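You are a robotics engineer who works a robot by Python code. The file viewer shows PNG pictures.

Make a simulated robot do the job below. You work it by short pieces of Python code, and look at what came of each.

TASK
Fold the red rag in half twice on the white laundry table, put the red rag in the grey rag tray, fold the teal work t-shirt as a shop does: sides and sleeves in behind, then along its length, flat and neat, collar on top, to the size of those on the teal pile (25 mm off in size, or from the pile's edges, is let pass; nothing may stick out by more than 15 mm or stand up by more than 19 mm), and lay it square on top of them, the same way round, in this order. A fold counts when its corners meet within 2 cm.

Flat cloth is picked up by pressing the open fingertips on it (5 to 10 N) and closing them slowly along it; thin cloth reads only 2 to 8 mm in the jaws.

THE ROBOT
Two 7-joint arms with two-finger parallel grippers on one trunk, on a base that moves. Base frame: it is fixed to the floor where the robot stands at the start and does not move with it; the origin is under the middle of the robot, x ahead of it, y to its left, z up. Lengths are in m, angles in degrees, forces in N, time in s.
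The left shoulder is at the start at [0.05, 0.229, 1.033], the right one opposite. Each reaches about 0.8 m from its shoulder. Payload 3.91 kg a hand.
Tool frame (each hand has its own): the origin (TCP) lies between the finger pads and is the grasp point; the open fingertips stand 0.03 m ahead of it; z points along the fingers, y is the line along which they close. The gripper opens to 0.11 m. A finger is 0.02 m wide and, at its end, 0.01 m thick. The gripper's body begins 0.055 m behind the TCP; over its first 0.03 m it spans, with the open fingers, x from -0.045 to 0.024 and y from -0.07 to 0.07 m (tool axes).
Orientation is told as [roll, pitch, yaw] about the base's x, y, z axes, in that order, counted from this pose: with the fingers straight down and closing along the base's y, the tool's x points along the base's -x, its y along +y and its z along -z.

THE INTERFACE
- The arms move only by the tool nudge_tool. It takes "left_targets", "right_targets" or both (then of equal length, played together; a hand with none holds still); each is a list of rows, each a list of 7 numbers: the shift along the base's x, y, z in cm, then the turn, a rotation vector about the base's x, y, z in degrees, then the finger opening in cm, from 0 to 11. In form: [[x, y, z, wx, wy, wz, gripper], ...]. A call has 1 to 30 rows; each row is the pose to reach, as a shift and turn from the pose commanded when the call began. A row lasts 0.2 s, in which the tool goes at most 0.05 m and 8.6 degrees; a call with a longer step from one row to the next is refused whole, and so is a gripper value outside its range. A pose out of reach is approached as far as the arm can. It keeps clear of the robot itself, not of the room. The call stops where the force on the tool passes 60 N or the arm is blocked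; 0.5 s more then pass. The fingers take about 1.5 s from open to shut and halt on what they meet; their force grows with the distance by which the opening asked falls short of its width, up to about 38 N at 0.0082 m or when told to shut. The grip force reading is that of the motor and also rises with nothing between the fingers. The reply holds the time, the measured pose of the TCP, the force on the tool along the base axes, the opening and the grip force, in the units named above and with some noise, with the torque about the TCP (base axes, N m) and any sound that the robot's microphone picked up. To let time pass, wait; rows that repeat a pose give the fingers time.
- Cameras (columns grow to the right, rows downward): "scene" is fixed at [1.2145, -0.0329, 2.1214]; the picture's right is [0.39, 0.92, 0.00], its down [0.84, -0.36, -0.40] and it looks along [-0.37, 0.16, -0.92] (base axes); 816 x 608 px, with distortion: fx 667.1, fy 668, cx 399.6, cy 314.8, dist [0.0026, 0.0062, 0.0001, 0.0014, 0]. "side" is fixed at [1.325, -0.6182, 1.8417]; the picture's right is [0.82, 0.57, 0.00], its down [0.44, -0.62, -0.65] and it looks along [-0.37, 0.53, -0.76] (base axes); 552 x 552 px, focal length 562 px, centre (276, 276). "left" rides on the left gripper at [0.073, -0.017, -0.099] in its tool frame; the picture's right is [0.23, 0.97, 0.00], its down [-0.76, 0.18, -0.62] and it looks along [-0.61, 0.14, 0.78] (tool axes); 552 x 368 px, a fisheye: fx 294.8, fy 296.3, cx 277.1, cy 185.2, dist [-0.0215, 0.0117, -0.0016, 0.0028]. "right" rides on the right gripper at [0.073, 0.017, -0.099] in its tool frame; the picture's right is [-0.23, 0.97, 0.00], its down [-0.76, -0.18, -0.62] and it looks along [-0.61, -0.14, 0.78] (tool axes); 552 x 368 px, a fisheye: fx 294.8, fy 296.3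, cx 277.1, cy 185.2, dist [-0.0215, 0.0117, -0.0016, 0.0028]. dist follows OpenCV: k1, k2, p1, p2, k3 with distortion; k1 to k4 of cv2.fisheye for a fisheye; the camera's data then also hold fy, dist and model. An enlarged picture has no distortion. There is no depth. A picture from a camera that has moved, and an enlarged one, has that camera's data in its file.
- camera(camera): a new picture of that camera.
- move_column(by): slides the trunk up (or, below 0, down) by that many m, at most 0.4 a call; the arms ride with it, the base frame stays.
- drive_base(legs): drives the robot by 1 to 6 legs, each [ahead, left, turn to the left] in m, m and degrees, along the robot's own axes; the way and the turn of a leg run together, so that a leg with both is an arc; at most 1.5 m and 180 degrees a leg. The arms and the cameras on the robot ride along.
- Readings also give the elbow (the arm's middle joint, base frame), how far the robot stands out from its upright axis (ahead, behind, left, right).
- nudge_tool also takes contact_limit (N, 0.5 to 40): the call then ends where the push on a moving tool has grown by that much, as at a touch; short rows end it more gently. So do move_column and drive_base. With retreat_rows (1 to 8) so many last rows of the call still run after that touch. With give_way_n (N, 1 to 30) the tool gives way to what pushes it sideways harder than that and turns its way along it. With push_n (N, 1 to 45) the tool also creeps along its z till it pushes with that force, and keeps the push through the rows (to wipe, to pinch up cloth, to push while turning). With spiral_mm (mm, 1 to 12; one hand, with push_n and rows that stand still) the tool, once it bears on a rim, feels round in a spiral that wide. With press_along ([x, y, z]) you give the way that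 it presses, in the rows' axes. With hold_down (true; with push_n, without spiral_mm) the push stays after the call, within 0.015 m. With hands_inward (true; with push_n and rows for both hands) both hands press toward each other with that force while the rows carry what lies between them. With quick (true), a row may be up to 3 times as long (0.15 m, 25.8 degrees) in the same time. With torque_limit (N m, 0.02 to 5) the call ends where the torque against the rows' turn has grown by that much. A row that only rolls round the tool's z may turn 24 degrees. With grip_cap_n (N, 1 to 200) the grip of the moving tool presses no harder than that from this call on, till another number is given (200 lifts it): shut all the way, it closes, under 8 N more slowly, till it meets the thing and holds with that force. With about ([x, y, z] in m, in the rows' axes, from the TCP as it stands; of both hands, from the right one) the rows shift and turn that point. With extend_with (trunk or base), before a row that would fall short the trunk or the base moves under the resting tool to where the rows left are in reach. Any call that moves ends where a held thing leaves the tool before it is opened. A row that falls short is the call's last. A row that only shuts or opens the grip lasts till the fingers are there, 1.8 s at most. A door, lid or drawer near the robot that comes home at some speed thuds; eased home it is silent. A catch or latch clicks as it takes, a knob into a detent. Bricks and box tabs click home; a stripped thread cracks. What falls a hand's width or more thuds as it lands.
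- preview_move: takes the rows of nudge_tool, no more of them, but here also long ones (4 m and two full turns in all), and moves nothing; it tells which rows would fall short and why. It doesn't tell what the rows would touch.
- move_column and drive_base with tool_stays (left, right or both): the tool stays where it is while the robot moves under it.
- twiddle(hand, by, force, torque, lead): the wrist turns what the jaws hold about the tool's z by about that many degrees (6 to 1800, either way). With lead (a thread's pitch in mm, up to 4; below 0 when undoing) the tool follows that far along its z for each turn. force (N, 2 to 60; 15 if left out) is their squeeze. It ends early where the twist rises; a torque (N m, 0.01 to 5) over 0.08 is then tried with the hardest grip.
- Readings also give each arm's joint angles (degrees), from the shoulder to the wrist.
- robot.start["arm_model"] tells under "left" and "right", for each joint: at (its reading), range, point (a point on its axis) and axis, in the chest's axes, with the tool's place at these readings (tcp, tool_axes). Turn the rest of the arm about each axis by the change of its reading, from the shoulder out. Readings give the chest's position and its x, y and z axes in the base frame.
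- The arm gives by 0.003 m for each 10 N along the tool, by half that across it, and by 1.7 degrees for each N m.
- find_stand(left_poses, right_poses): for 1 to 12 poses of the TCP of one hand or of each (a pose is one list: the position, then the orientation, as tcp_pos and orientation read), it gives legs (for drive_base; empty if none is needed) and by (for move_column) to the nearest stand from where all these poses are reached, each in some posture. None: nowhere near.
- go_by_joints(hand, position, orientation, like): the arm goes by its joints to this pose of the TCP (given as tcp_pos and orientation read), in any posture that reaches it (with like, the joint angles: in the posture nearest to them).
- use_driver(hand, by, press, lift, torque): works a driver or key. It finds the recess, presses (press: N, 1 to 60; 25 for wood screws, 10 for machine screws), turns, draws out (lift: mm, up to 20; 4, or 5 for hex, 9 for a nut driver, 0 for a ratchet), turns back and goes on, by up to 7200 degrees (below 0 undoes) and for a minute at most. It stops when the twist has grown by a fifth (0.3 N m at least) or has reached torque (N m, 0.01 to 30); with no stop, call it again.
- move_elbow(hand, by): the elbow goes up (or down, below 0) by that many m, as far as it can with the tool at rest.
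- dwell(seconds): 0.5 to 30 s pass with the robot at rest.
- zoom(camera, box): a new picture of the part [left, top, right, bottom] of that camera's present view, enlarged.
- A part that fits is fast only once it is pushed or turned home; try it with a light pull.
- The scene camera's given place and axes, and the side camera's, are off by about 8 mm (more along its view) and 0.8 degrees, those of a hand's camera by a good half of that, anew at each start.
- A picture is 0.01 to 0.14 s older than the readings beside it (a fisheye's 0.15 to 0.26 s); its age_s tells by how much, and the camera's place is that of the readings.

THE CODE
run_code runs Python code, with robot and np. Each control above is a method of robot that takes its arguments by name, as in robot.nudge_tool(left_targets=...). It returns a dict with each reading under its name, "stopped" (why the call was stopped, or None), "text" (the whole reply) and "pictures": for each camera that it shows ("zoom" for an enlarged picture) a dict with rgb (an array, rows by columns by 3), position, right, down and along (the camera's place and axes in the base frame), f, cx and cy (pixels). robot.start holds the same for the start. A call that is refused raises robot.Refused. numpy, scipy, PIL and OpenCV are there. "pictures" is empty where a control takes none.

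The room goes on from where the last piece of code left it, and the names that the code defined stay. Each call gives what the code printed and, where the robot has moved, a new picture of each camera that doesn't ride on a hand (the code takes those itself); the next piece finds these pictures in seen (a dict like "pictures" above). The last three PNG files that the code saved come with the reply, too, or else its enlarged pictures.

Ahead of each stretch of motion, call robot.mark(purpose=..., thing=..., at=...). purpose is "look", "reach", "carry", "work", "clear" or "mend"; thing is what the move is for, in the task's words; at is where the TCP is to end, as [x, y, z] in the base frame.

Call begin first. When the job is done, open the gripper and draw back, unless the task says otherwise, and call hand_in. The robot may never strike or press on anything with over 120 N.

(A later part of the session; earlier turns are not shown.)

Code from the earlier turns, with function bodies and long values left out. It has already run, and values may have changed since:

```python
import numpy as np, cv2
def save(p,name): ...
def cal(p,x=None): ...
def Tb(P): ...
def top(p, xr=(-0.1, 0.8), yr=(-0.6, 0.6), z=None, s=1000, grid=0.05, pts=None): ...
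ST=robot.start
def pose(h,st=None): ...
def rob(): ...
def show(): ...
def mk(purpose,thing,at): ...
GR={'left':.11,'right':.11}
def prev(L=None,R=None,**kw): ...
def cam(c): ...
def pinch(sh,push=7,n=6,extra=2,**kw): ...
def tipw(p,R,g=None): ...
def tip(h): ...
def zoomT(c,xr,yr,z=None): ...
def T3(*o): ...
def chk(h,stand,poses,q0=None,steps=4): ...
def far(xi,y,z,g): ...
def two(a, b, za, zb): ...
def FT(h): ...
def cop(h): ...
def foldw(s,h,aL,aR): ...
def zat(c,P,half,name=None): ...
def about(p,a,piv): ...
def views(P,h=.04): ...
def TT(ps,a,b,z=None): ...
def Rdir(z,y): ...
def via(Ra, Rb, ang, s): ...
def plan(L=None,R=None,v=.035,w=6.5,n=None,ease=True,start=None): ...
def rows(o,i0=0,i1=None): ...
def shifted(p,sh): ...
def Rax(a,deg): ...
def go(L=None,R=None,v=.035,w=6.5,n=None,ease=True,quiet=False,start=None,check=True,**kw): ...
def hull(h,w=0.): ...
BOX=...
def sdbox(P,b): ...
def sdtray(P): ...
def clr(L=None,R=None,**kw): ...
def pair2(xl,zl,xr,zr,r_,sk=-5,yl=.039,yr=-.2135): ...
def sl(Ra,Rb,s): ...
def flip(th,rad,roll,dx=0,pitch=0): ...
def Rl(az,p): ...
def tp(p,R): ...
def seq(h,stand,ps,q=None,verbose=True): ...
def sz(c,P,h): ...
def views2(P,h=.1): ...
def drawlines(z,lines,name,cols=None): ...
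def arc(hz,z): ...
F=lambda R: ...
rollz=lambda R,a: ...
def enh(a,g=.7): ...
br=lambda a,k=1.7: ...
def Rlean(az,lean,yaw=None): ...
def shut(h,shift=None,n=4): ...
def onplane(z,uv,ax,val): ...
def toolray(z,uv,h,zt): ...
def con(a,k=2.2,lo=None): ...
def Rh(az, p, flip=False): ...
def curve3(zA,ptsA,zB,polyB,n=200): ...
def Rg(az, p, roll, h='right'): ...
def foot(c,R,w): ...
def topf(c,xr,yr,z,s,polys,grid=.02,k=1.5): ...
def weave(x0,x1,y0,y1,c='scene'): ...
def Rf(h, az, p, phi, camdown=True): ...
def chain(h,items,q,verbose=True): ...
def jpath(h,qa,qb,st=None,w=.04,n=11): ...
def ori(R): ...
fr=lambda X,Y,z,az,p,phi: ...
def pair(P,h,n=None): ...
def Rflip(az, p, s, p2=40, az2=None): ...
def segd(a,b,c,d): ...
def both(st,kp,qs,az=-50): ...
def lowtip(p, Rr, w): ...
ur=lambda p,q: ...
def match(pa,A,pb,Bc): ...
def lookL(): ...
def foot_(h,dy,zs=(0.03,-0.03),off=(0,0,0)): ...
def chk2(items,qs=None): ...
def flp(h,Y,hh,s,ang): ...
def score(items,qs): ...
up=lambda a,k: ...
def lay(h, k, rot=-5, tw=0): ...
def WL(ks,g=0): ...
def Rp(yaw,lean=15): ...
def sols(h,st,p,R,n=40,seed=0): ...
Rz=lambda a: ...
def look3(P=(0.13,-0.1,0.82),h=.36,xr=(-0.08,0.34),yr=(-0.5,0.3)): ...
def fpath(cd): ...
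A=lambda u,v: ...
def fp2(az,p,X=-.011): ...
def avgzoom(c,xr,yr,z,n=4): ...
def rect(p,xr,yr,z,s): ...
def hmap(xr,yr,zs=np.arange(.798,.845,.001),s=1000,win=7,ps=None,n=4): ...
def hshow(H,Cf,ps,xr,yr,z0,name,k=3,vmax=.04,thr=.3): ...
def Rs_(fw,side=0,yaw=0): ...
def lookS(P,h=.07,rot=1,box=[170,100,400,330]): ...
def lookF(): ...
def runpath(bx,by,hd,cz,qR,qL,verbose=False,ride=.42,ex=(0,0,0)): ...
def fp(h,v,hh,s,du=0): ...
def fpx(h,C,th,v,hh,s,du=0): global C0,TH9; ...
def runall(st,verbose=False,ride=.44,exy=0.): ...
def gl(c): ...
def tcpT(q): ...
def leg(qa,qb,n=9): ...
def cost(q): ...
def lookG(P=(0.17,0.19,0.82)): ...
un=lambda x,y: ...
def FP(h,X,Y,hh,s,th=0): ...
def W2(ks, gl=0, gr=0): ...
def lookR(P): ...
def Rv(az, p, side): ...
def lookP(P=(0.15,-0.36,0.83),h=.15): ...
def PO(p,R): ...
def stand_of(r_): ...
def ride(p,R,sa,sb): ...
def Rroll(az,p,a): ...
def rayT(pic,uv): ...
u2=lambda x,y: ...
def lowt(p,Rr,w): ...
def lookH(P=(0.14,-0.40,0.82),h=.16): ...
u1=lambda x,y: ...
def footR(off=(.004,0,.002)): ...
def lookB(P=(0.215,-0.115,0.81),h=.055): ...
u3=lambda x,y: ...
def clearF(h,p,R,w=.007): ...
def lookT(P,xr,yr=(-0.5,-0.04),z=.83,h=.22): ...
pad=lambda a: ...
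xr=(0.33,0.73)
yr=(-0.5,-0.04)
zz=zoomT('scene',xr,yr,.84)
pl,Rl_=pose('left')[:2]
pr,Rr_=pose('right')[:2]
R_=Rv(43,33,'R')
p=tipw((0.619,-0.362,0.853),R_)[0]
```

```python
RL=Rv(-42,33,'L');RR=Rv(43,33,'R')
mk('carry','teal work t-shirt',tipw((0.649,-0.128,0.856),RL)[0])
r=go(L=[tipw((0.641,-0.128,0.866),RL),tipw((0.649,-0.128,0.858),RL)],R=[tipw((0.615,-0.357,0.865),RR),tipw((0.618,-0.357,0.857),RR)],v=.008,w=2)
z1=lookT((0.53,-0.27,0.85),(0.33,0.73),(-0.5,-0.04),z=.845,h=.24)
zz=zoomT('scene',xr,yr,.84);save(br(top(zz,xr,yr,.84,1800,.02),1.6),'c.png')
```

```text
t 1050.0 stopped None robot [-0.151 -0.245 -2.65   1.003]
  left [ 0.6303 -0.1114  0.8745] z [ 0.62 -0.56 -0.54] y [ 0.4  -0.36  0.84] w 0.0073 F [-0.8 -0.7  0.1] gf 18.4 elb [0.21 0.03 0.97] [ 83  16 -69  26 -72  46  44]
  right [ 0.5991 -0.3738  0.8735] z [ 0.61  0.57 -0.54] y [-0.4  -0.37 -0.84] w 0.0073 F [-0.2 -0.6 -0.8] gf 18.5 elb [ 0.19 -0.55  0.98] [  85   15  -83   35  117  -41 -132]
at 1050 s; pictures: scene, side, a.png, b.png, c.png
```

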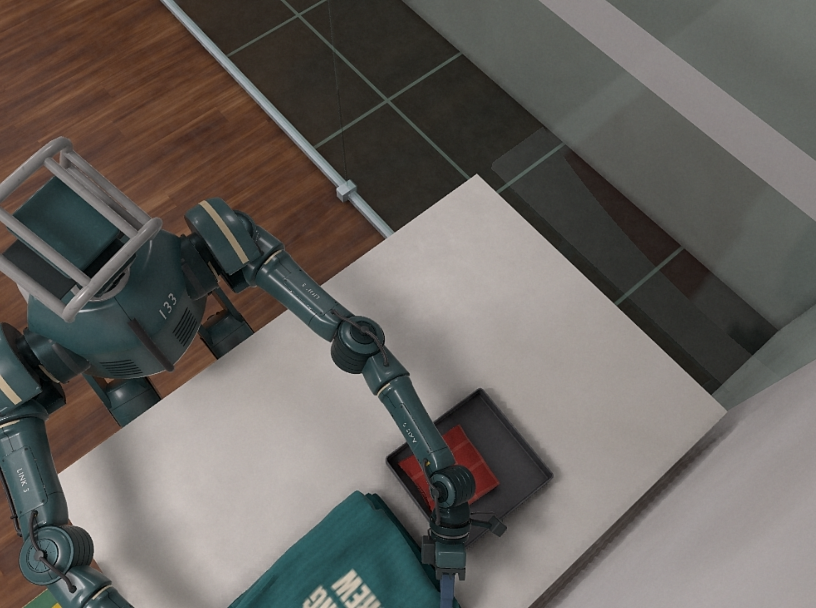

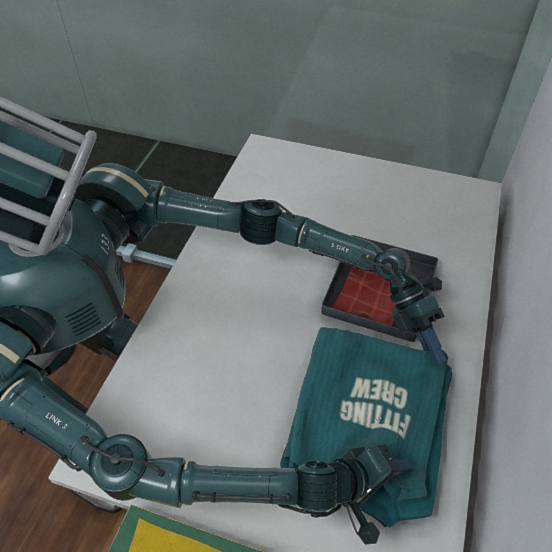

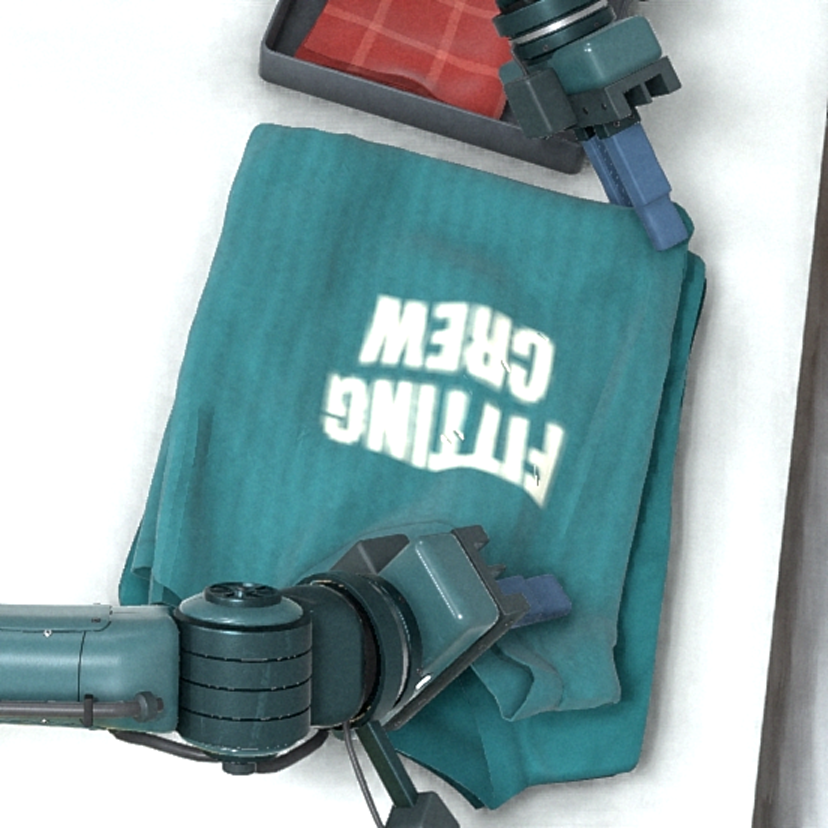

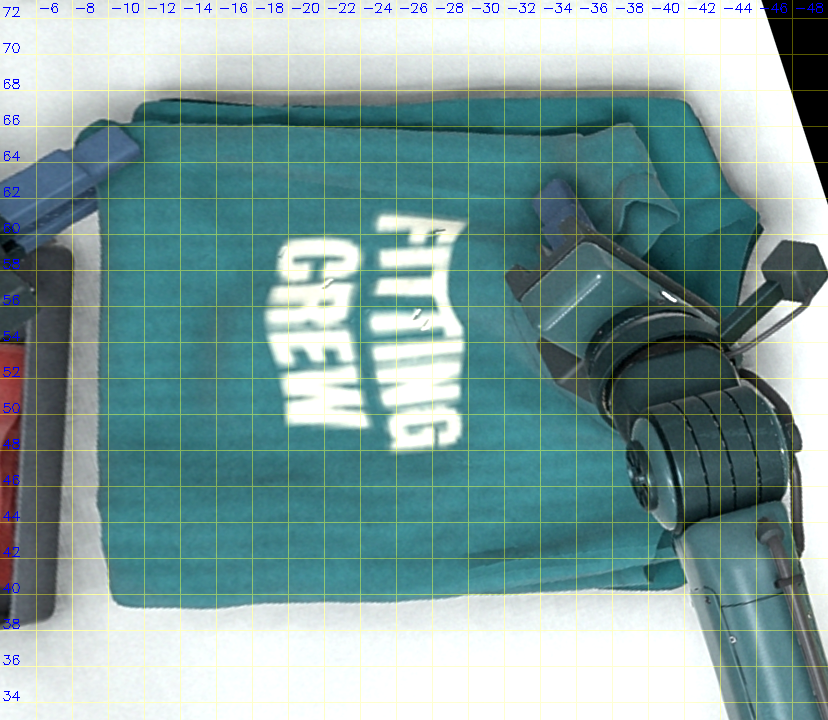

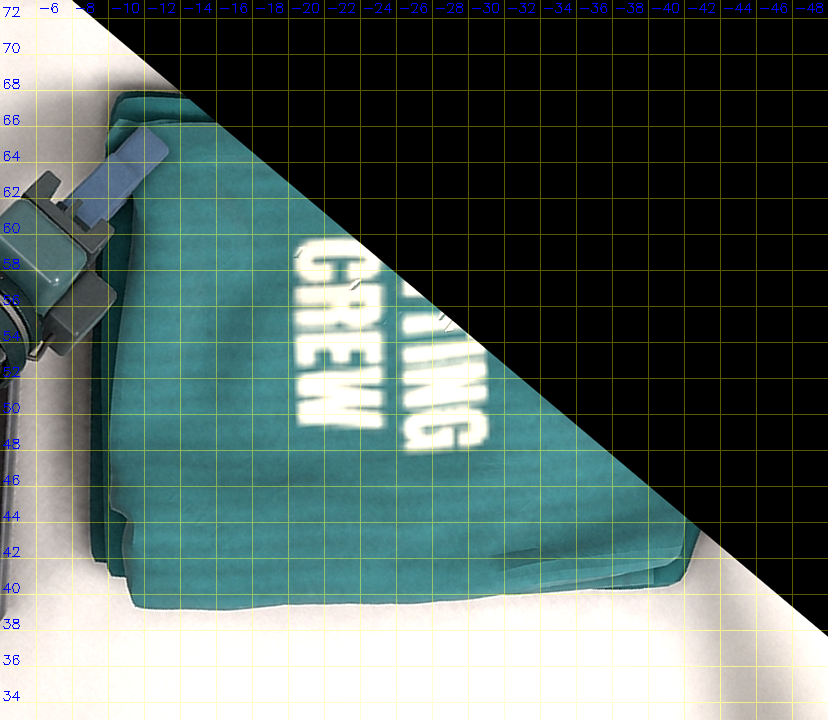

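```python
tl=np.array([0.649,-0.128,0.858]);tr_=np.array([0.618,-0.357,0.857])
dl=-np.array([np.cos(np.radians(-42)),np.sin(np.radians(-42)),0]);dr=-np.array([np.cos(np.radians(43)),np.sin(np.radians(43)),0])
Lw=[tipw(tl+dl*.02+[0,0,.001],RL,.027),tipw(tl+dl*.04+[0,0,.004],RL,.027),tipw(tl+dl*.055+[0,0,.015],RL,.027),tipw(tl+dl*.075+[0,0,.04],RL,.027)]
Rw=[tipw(tr_+dr*.035,RR,.03),tipw(tr_+dr*.07,RR,.03),tipw(tr_+dr*.10+[0,-.004,.001],RR,.03),tipw(tr_+dr*.125+[0,-.012,.004],RR,.03)]
for p,R_,g in Lw: print('L',(p+R_[:,2]*.03).round(3),clearF('left',p,R_,g))
for p,R_,g in Rw: print('R',(p+R_[:,2]*.03).round(3),clearF('right',p,R_,g))
print(BOX)
prev(L=Lw,R=Rw,v=.012)
```

```text
L [ 0.634 -0.115  0.859] {'body': (0.029, 0.052, 0.478), 'fing': (0.035, 0.024, 0.456)}
L [ 0.619 -0.101  0.862] {'body': (0.032, 0.065, 0.491), 'fing': (0.03, 0.031, 0.47)}
L [ 0.608 -0.091  0.873] {'body': (0.043, 0.079, 0.504), 'fing': (0.036, 0.046, 0.481)}
L [ 0.593 -0.078  0.898] {'body': (0.07, 0.105, 0.525), 'fing': (0.061, 0.074, 0.498)}
R [ 0.592 -0.381  0.857] {'body': (0.369, 0.029, 0.063), 'fing': (0.336, 0.02, 0.11)}
R [ 0.567 -0.405  0.857] {'body': (0.392, 0.029, 0.048), 'fing': (0.36, 0.02, 0.089)}
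R [ 0.545 -0.429  0.858] {'body': (0.416, 0.041, 0.032), 'fing': (0.386, 0.021, 0.069)}
R [ 0.527 -0.454  0.861] {'body': (0.441, 0.063, 0.02), 'fing': (0.412, 0.028, 0.056)}
{'pile': ((0.399, 0.675), (-0.46, -0.1), (0.79, 0.832)), 'wall': ((0.775, 2), (-2, 2), (0, 2.5)), 'glass': ((-2, 2), (0.58, 2), (0, 2.5)), 'cart': ((0.18, 0.9), (-1.3, -0.567), (0, 0.845)), 'slab': ((0, 0.745), (-0.556, 0.56), (0.769, np.float64(0.7980097838946587))), 'legR': ((0.025, 0.08), (-0.55, -0.49), (0, 0.78)), 'legL': ((0.025, 0.08), (0.49, 0.55), (0, 0.78))}
13 rows; every row is in reach
at 1050 s; pictures: scene, side
```

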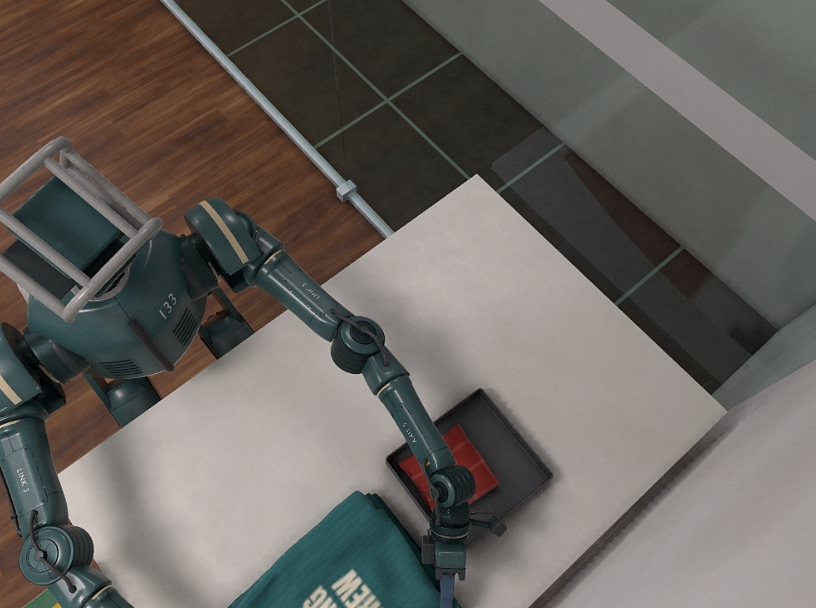

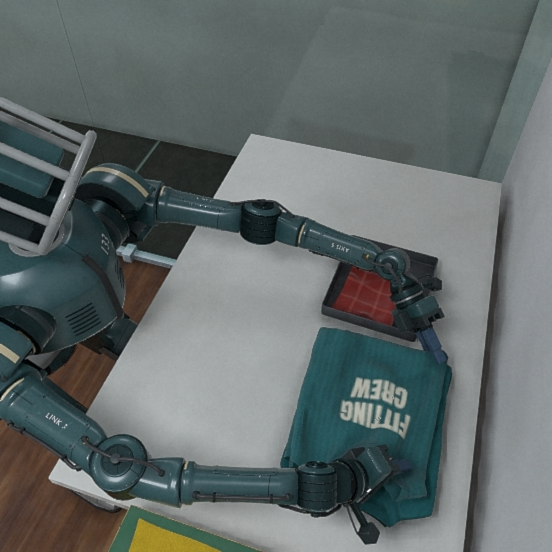

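```python
print('now',clearF('left',tl,RL),clearF('right',tr_,RR))
for p,R_,g in Lw: print('L',(p+R_[:,2]*.03).round(3),clearF('left',p+R_[:,2]*.03,R_,g))
for p,R_,g in Rw: print('R',(p+R_[:,2]*.03).round(3),clearF('right',p+R_[:,2]*.03,R_,g))
```

```text
now {'body': (0.012, 0.018, 0.444), 'fing': (0.048, 0.015, 0.427)} {'body': (0.323, 0.013, 0.075), 'fing': (0.295, 0.014, 0.15)}
L [ 0.634 -0.115  0.859] {'body': (0.013, 0.029, 0.457), 'fing': (0.033, 0.007, 0.438)}
L [ 0.619 -0.101  0.862] {'body': (0.016, 0.042, 0.471), 'fing': (0.024, 0.01, 0.451)}
L [ 0.608 -0.091  0.873] {'body': (0.027, 0.056, 0.483), 'fing': (0.031, 0.023, 0.462)}
L [ 0.593 -0.078  0.898] {'body': (0.052, 0.082, 0.503), 'fing': (0.045, 0.052, 0.479)}
R [ 0.592 -0.381  0.857] {'body': (0.346, 0.013, 0.057), 'fing': (0.315, 0.004, 0.121)}
R [ 0.567 -0.405  0.857] {'body': (0.369, 0.013, 0.045), 'fing': (0.34, 0.004, 0.098)}
R [ 0.545 -0.429  0.858] {'body': (0.393, 0.017, 0.032), 'fing': (0.365, 0.005, 0.075)}
R [ 0.527 -0.454  0.861] {'body': (0.419, 0.04, 0.017), 'fing': (0.391, 0.008, 0.055)}
at 1050 s; pictures: none, as the robot has not moved
```

```python
mk('clear','teal work t-shirt',tipw(tr_+dr*.10,RR)[0])
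r=go(L=[tipw(tl+[0,0,.001],RL,.026)],R=[tipw(tr_+[0,0,.001],RR,.028)],n=4,quiet=True)
Lw=[tipw(tl+dl*.02+[0,0,.001],RL,.026),tipw(tl+dl*.04+[0,0,.004],RL,.026),tipw(tl+dl*.06+[0,0,.016],RL,.026)]
Rw=[tipw(tr_+dr*.035+[0,0,.001],RR,.028),tipw(tr_+dr*.07+[0,0,.001],RR,.028),tipw(tr_+dr*.10+[0,-.003,.002],RR,.028)]
r=go(L=Lw,R=Rw,v=.012)
z1=lookT((0.53,-0.27,0.85),(0.33,0.73),(-0.5,-0.04),z=.845,h=.24)
```

```text
t 1053.7 stopped None robot [-0.151 -0.245 -2.65   1.003]
  left [ 0.5856 -0.0711  0.8902] z [ 0.62 -0.56 -0.55] y [ 0.41 -0.36  0.84] w 0.0264 F [-0.2  0.1  0.1] gf 0.0 elb [0.18 0.13 0.97] [ 82  34 -73  54 -77  43  60]
  right [ 0.5262 -0.4453  0.8749] z [ 0.61  0.57 -0.54] y [-0.4  -0.37 -0.84] w 0.0281 F [-0.5 -0.9 -0.6] gf 0.0 elb [ 0.13 -0.67  0.99] [  86   39  -88   68  112  -35 -120]
at 1054 s; pictures: scene, side, a.png, b.png, c.png
```

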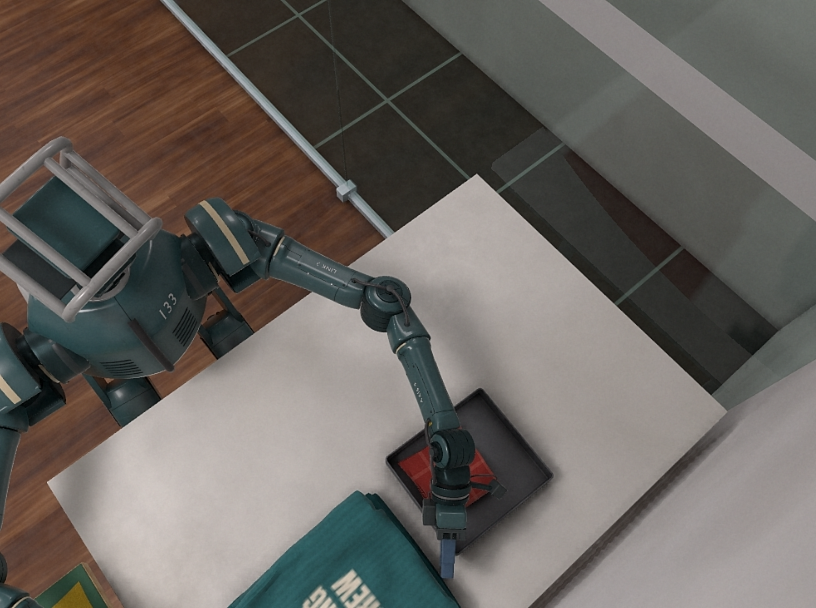

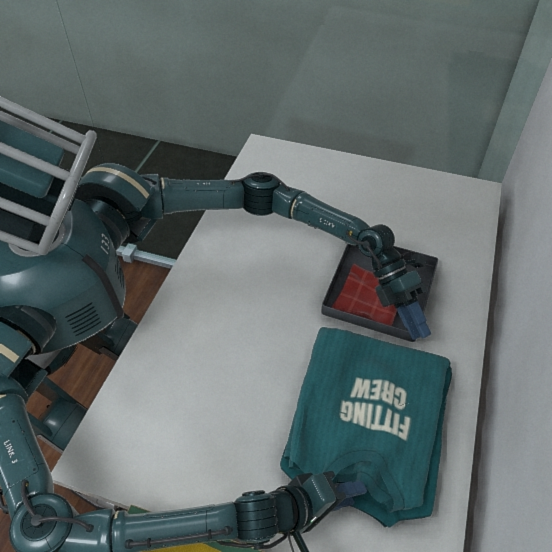

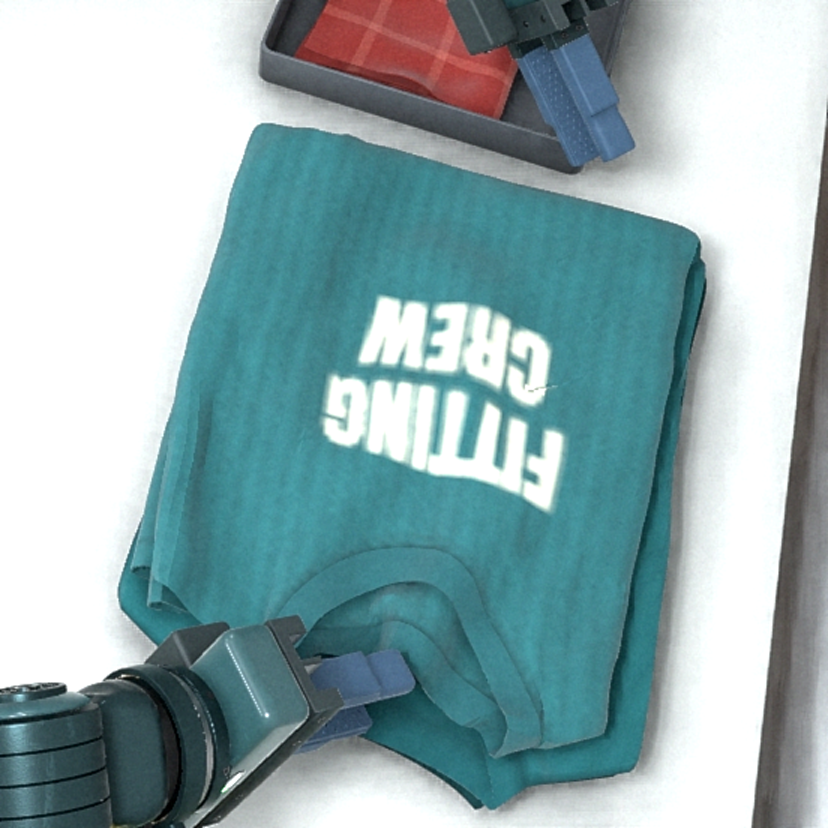

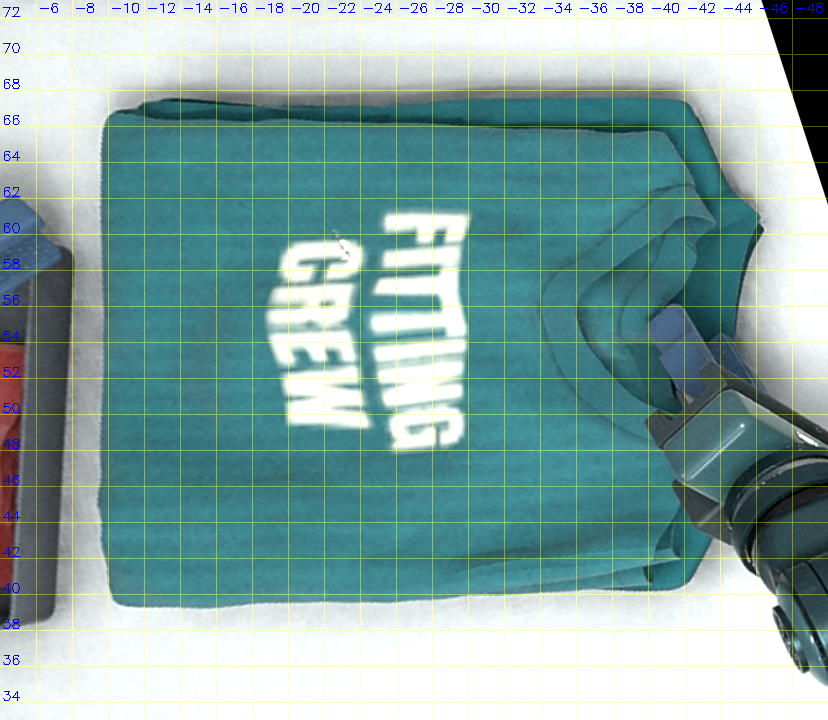

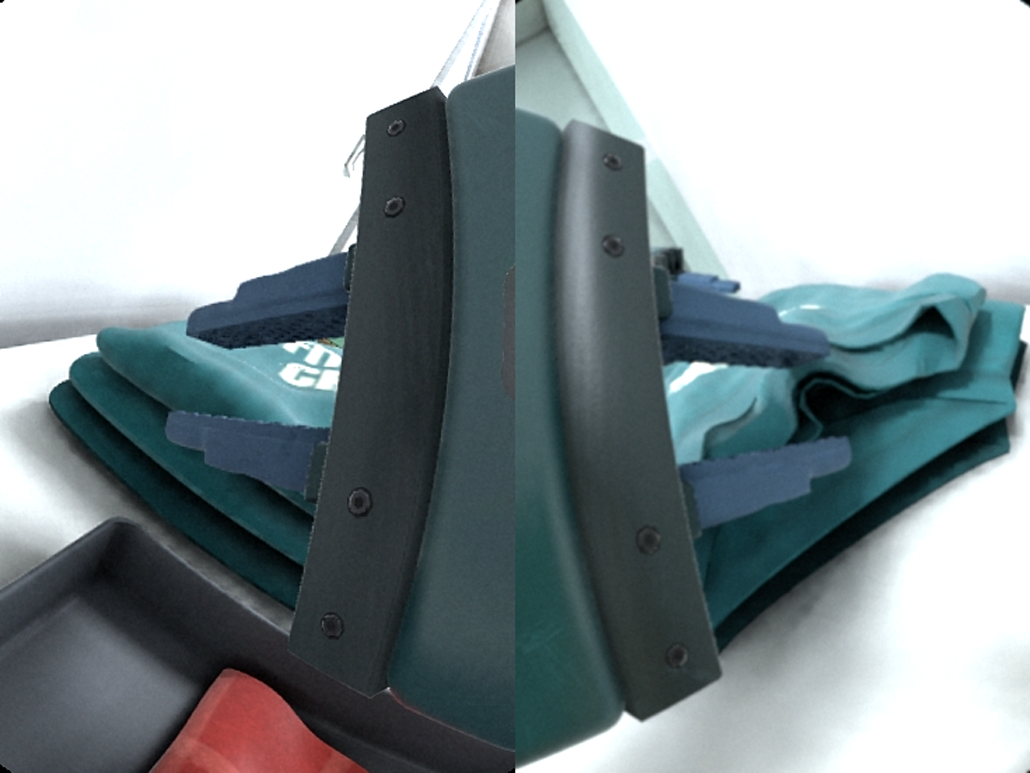

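```python
z1=sz('side',(0.55,-0.40,0.85),.13);save(up(br(z1['rgb'],1.9),1.6),'a.png')
zr=robot.zoom(camera='right',box=[180,0,450,180])['pictures']['zoom'];save(up(br(np.rot90(zr['rgb'],-1),2.2),1.6),'b.png')
print(zr['rgb'].shape,tip('right'))
```

```text
(552, 552, 3) [ 0.5446 -0.4282  0.8586]
at 1054 s; pictures: a.png, b.png
```

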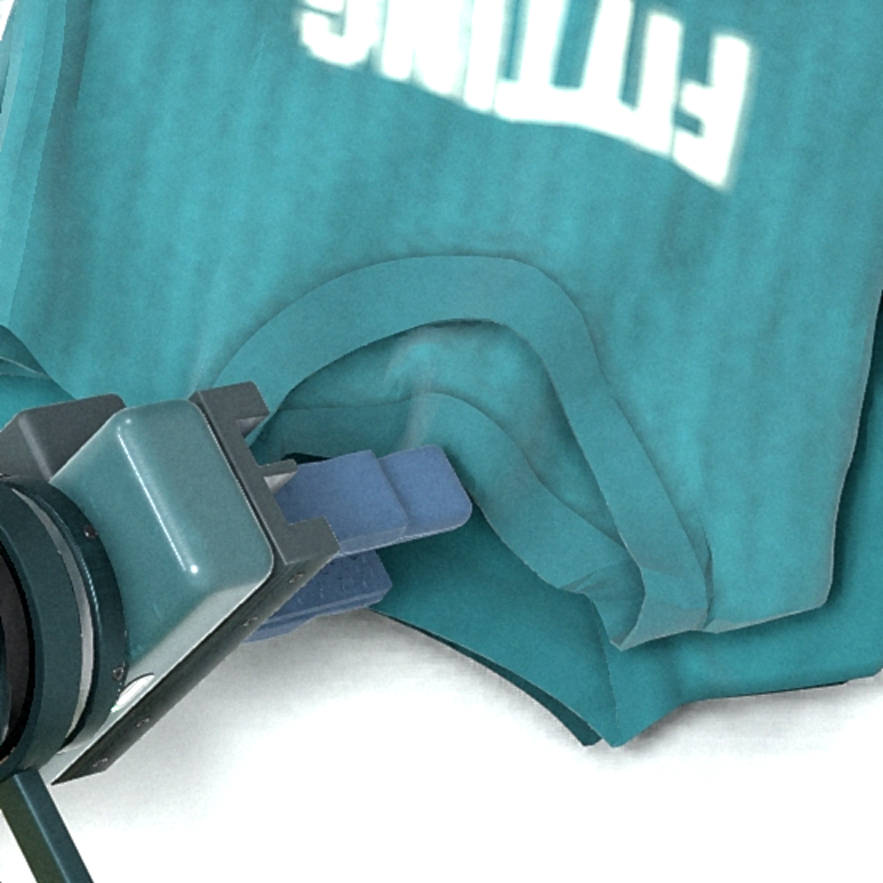

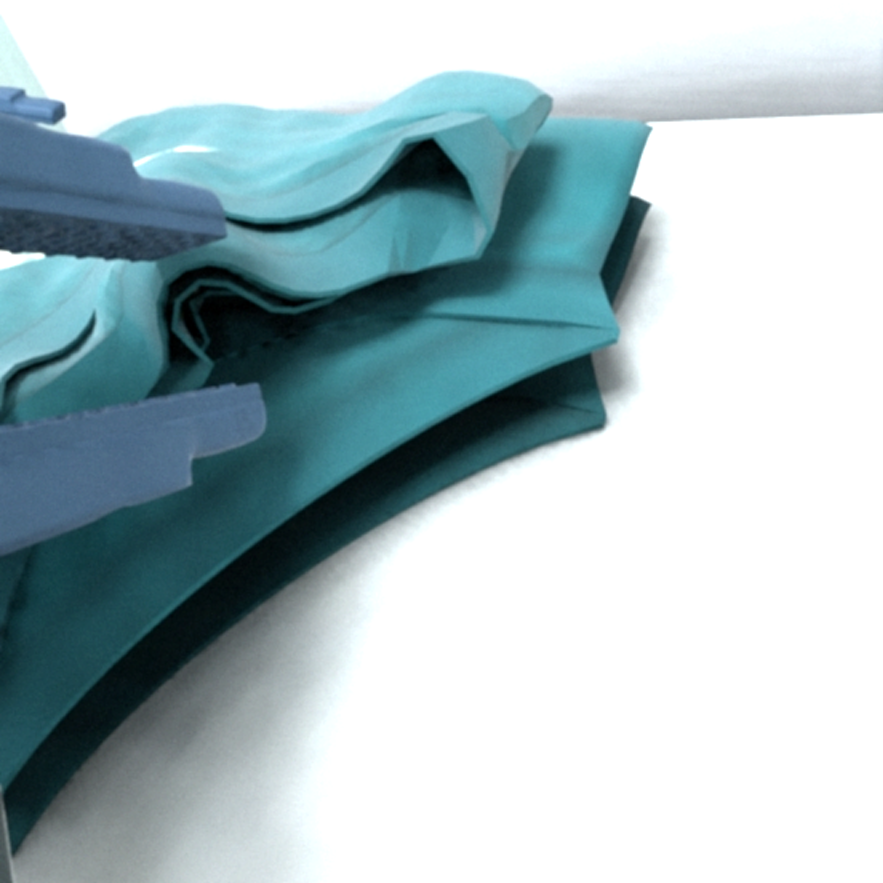

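```python
def unrot(x,y,k=1.6,N=552): return (y/k,N-1-x/k)
for nm,xy in dict(base=(212,362),farfoot=(330,305),farfoot2=(420,285),pilepeak=(618,340),pileshoulder=(650,125),pileneck=(430,315),lowtipA=(262,385),lowtipB=(265,425)).items():
    print(nm,onplane(zr,unrot(*xy),2,.828).round(3),onplane(zr,unrot(*xy),2,.832).round(3))
for nm,xy in dict(apex_in=(205,288),apex=(200,268),wall=(176,325),top=(150,245)).items():
    print(nm,[onplane(zr,unrot(*xy),1,Y).round(3) for Y in (-.385,-.395,-.405)])
# far peak and shoulder by two views
print(T3((zr,unrot(432,140)),(z1,(640/1.6,600/1.6))))
print(T3((zr,unrot(478,258)),(z1,(622/1.6,648/1.6))))
print(T3((zr,unrot(552,100)),(z1,(828/1.6,602/1.6))))
print(T3((zr,unrot(618,340)),(z1,(615/1.6,745/1.6))))
print(Tb(cal(zr)['position']))
```

```text
Traceback (most recent call last):
  File "code509", line 3, in <module>
    print(nm,onplane(zr,unrot(*xy),2,.828).round(3),onplane(zr,unrot(*xy),2,.832).round(3))
             ~~~~~~~^^^^^^^^^^^^^^^^^^^^^^
  File "code225", line 2, in onplane
    c=cal(z);o=Tb(np.array(c['position'],float));dd=Tb(np.array(c['position'],float)+np.squeeze(ray(c,uv)))-o
  File "code6", line 6, in cal
    x=CAL[p['cam']] if x is None else x
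          ~^^^^^^^
KeyError: 'cam'
at 1054 s; pictures: none, as the robot has not moved
```

```python
zr['cam']='right'
for nm,xy in dict(base=(212,362),farfoot=(330,305),farfoot2=(420,285),pilepeak=(618,340),pileshoulder=(650,125),pileneck=(430,315),lowtipA=(262,385),lowtipB=(265,425)).items():
    print(nm,onplane(zr,unrot(*xy),2,.828).round(3),onplane(zr,unrot(*xy),2,.832).round(3))
for nm,xy in dict(apex_in=(205,288),apex=(200,268),wall=(176,325),top=(150,245)).items():
    print(nm,[onplane(zr,unrot(*xy),1,Y).round(3) for Y in (-.385,-.395,-.405)])
print(T3((zr,unrot(432,140)),(z1,(640/1.6,600/1.6))))
print(T3((zr,unrot(478,258)),(z1,(622/1.6,648/1.6))))
print(T3((zr,unrot(552,100)),(z1,(828/1.6,602/1.6))))
print(T3((zr,unrot(618,340)),(z1,(615/1.6,745/1.6))))
print('upper tip corner',T3((zr,unrot(222,200)),(z1,(472/1.6,512/1.6))))
print(Tb(cal(zr)['position']))
```

```text
base [ 0.551 -0.388  0.828] [ 0.549 -0.396  0.832]
farfoot [ 0.584 -0.4    0.828] [ 0.581 -0.407  0.832]
farfoot2 [ 0.6   -0.417  0.828] [ 0.597 -0.424  0.832]
pilepeak [ 0.6   -0.471  0.828] [ 0.596 -0.475  0.832]
pileshoulder [ 0.678 -0.417  0.828] [ 0.671 -0.423  0.832]
pileneck [ 0.592 -0.43   0.828] [ 0.589 -0.436  0.832]
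lowtipA [ 0.554 -0.414  0.828] [ 0.552 -0.421  0.832]
lowtipB [ 0.546 -0.429  0.828] [ 0.545 -0.435  0.832]
apex_in [array([ 0.56 , -0.385,  0.846]), array([ 0.558, -0.395,  0.85 ]), array([ 0.555, -0.405,  0.854])]
apex [array([ 0.562, -0.385,  0.852]), array([ 0.559, -0.395,  0.855]), array([ 0.556, -0.405,  0.859])]
wall [array([ 0.548, -0.385,  0.842]), array([ 0.546, -0.395,  0.846]), array([ 0.544, -0.405,  0.85 ])]
top [array([ 0.553, -0.385,  0.865]), array([ 0.55 , -0.395,  0.868]), array([ 0.548, -0.405,  0.871])]
(array([ 0.6083, -0.4304,  0.8638]), array([0.0003, 0.0003]))
(array([ 0.608 , -0.4327,  0.8341]), array([0.0008, 0.0008]))
(array([ 0.6581, -0.4096,  0.8468]), array([0.0009, 0.0009]))
(array([ 0.6144, -0.4525,  0.8126]), array([0.0017, 0.0017]))
upper tip corner (array([ 0.5612, -0.4266,  0.8768]), array([0.0005, 0.0005]))
[ 0.5134 -0.5677  0.9181]
at 1054 s; pictures: none, as the robot has not moved
```

```python
def lowW(p,az,pt,w,side='R'):
    R_=Rv(az,pt,side);return tipw(lowt(p,R_,w),R_,w)
def lowtip(h):
    p,R_=pose(h);w=ST[h+'_width'];y=R_[:,1]*np.sign(R_[2,1]);return (p+R_[:,2]*.03-y*(w/2+.01)).round(4)
print(lowtip('right'))
Rw=[lowW((0.541,-0.437,0.842),54,28,.07),lowW((0.551,-0.427,0.838),65,22,.11)]
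tl2=tip('left')
Lw=[tipw(tl2+[-.015,.015,.025],RL,.026),tipw(tl2+[-.04,.03,.06],RL,.026)]
clr(L=Lw,R=Rw);prev(L=Lw,R=Rw,v=.02,w=4)
# later poses
seq=[lowW((0.551,-0.427,0.822),65,22,.11),lowW((0.570,-0.36,0.825),65,22,.11),lowW((0.52,-0.36,0.83),75,22,.11),lowW((0.44,-0.36,0.83),90,22,.11),lowW((0.39,-0.36,0.83),90,22,.11)]
prev(R=Rw+seq);clr(R=Rw+seq)
```

```text
[ 0.535  -0.4371  0.8384]
clear {'left': {'body-tray': 0.028, 'fing-pile': 0.026, 'fing-tray': 0.029}, 'right': {'body-pile': 0.017, 'body-cart': 0.033, 'fing-pile': 0.006, 'fing-slab': 0.04}}
8 rows; every row is in reach
16 rows; every row is in reach
clear {'right': {'body-pile': 0.017, 'body-cart': 0.033, 'fing-pile': -0.01, 'fing-slab': 0.024}}
at 1054 s; pictures: scene, side
```

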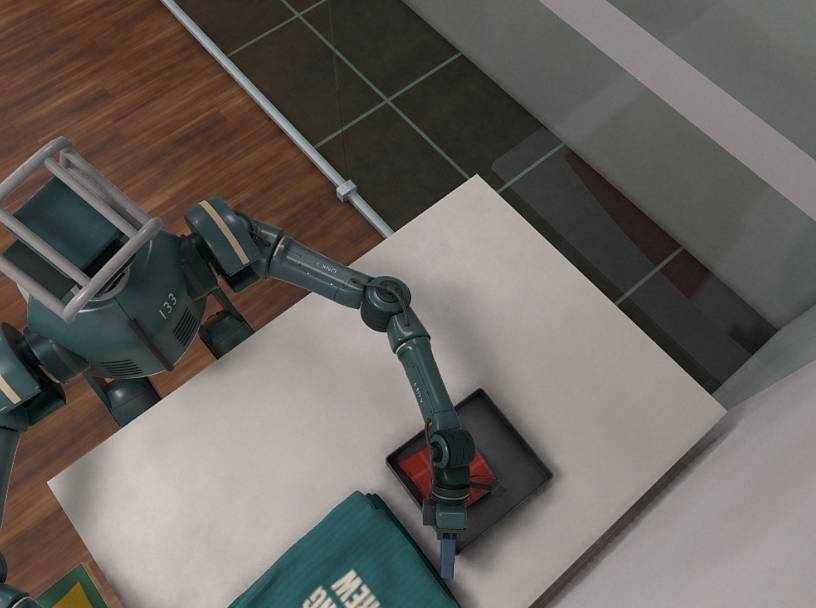

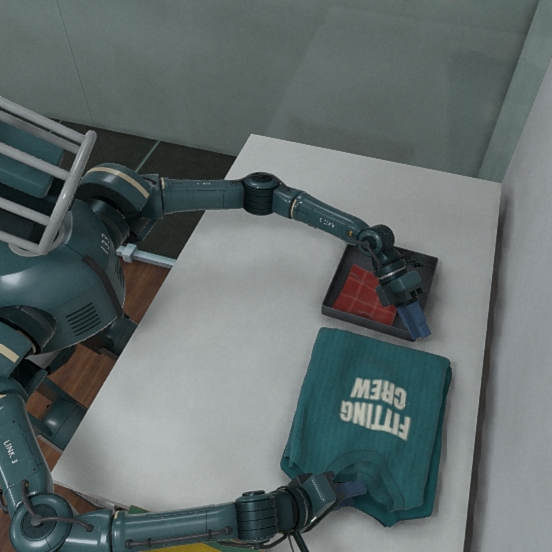

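```python
mk('reach','teal work t-shirt',Rw[-1][0])
r=go(R=Rw,v=.02,w=4)
def lookC(P=(0.53,-0.39,0.85),h=.17,box=(120,0,552,290),z=.845):
    global z1,zr
    z1=sz('side',P,h);save(up(br(z1['rgb'],1.9),1.6),'a.png')
    xr=(0.36,0.70);yr=(-0.5,-0.2)
    zz=zoomT('side',xr,yr,z);save(br(top(zz,xr,yr,z,2600,.02),1.8),'b.png')
    zr=cam('right');save(up(br(np.rot90(zr['rgb'],-1),2.2),2),'c.png')
lookC();print(lowtip('right'))
```

```text
t 1055.8 stopped None robot [-0.151 -0.245 -2.65   1.003]
  left [ 0.5857 -0.0714  0.8903] z [ 0.62 -0.56 -0.55] y [ 0.41 -0.36  0.84] w 0.0264 F [-0.2 -0.2  0.1] gf 0.1 elb [0.18 0.13 0.97] [ 82  34 -73  54 -77  43  59]
  right [ 0.5498 -0.4294  0.9104] z [ 0.39  0.84 -0.38] y [-0.16 -0.34 -0.93] w 0.1099 F [-0.7 -0.8 -0.6] gf 0.1 elb [ 0.18 -0.59  0.97] [  82   23  -66   32  132  -65 -164]
[ 0.551  -0.4264  0.8389]
at 1056 s; pictures: scene, side, a.png, b.png, c.png
```

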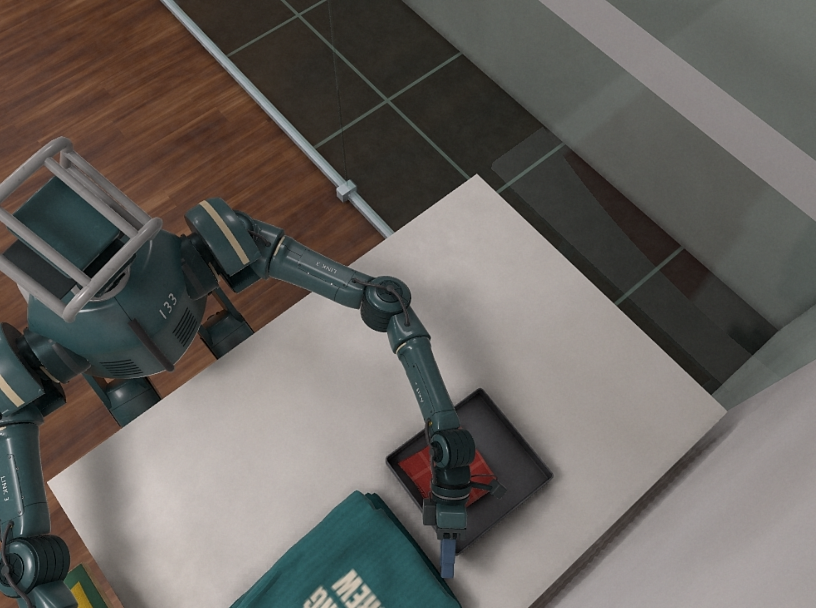

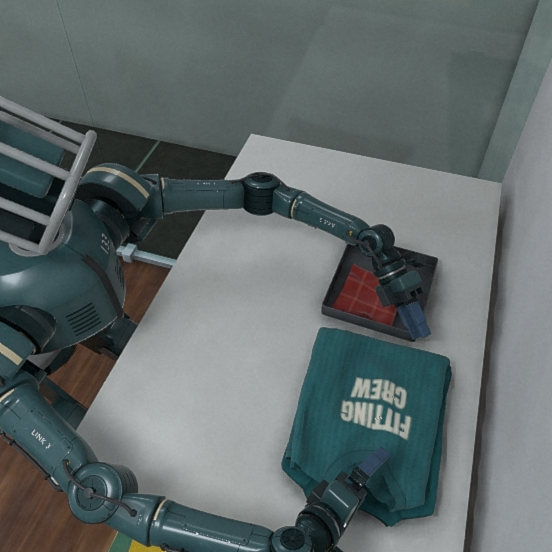

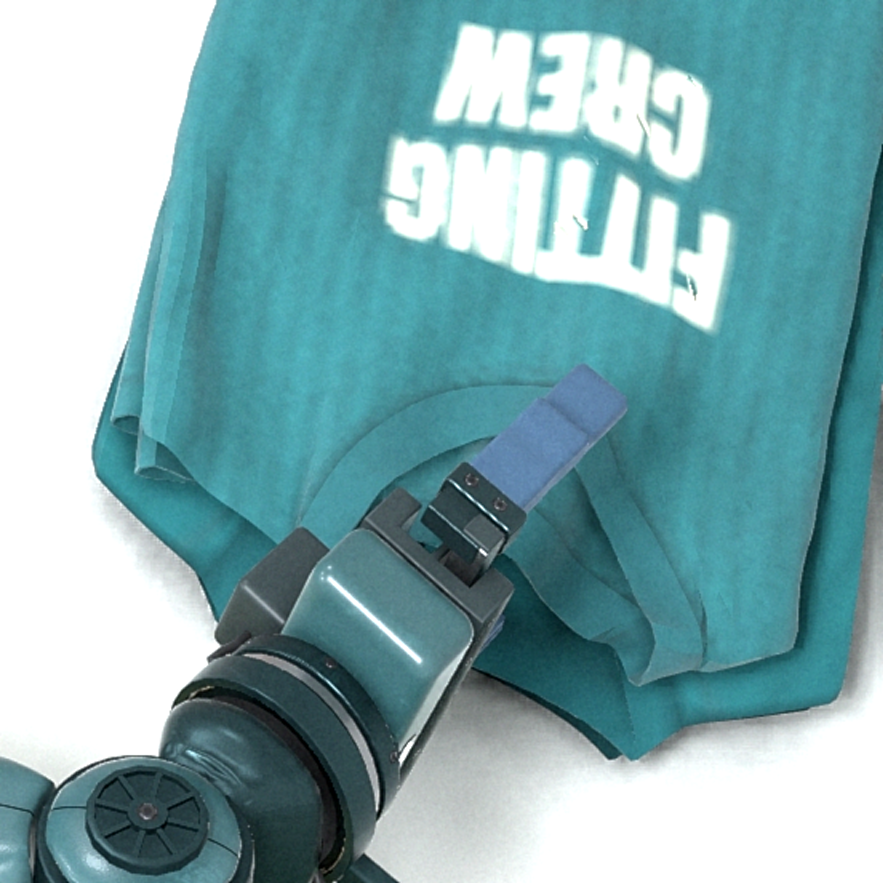

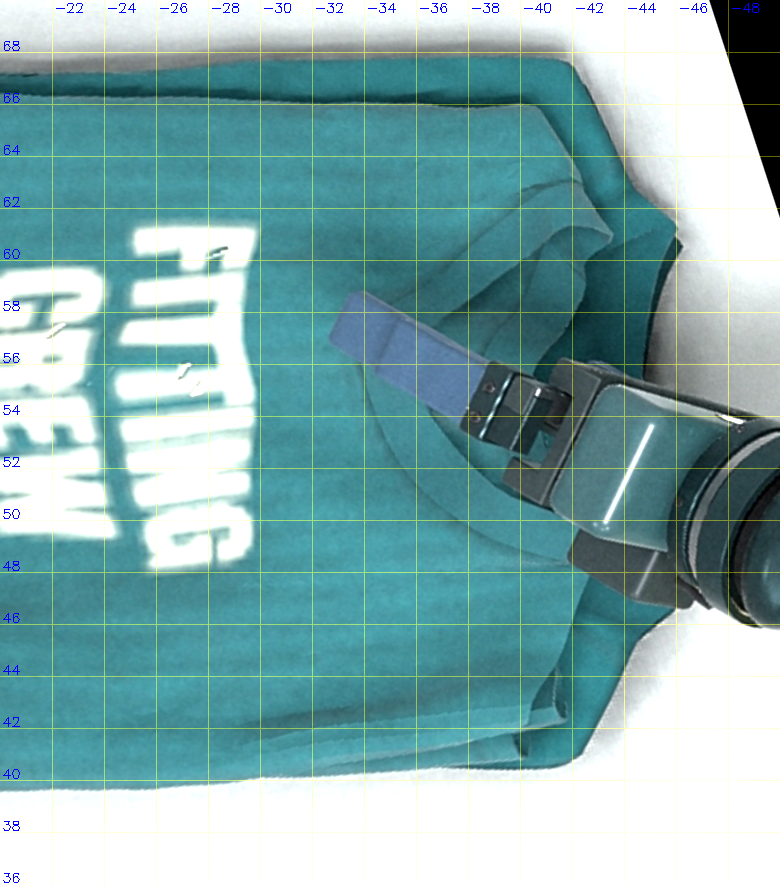

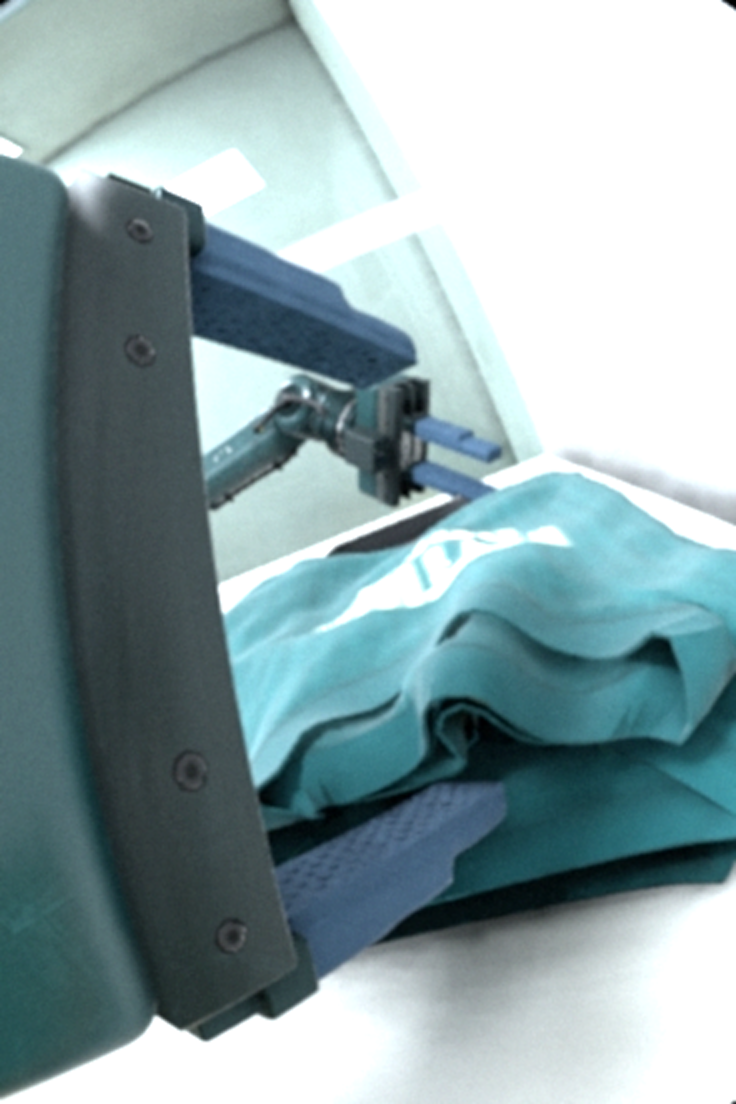

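```python
zr_old=None
zr2=robot.zoom(camera='right',box=[270,20,470,220])['pictures']['zoom'];zr2['cam']='right'
save(up(br(np.rot90(zr2['rgb'],-1),2.4),1.6),'a.png');print(zr2['rgb'].shape)
zr3=robot.zoom(camera='right',box=[330,150,470,290])['pictures']['zoom'];zr3['cam']='right'
save(up(br(np.rot90(zr3['rgb'],-1),2.6),1.6),'b.png')
zs=sz('side',(0.43,-0.40,0.845),.06);save(up(br(zs['rgb'],2),1.6),'c.png')
print(Tb(cal(zr2)['position']))
```

```text
(552, 552, 3)
[ 0.5809 -0.5536  0.9349]
at 1056 s; pictures: a.png, b.png, c.png
```

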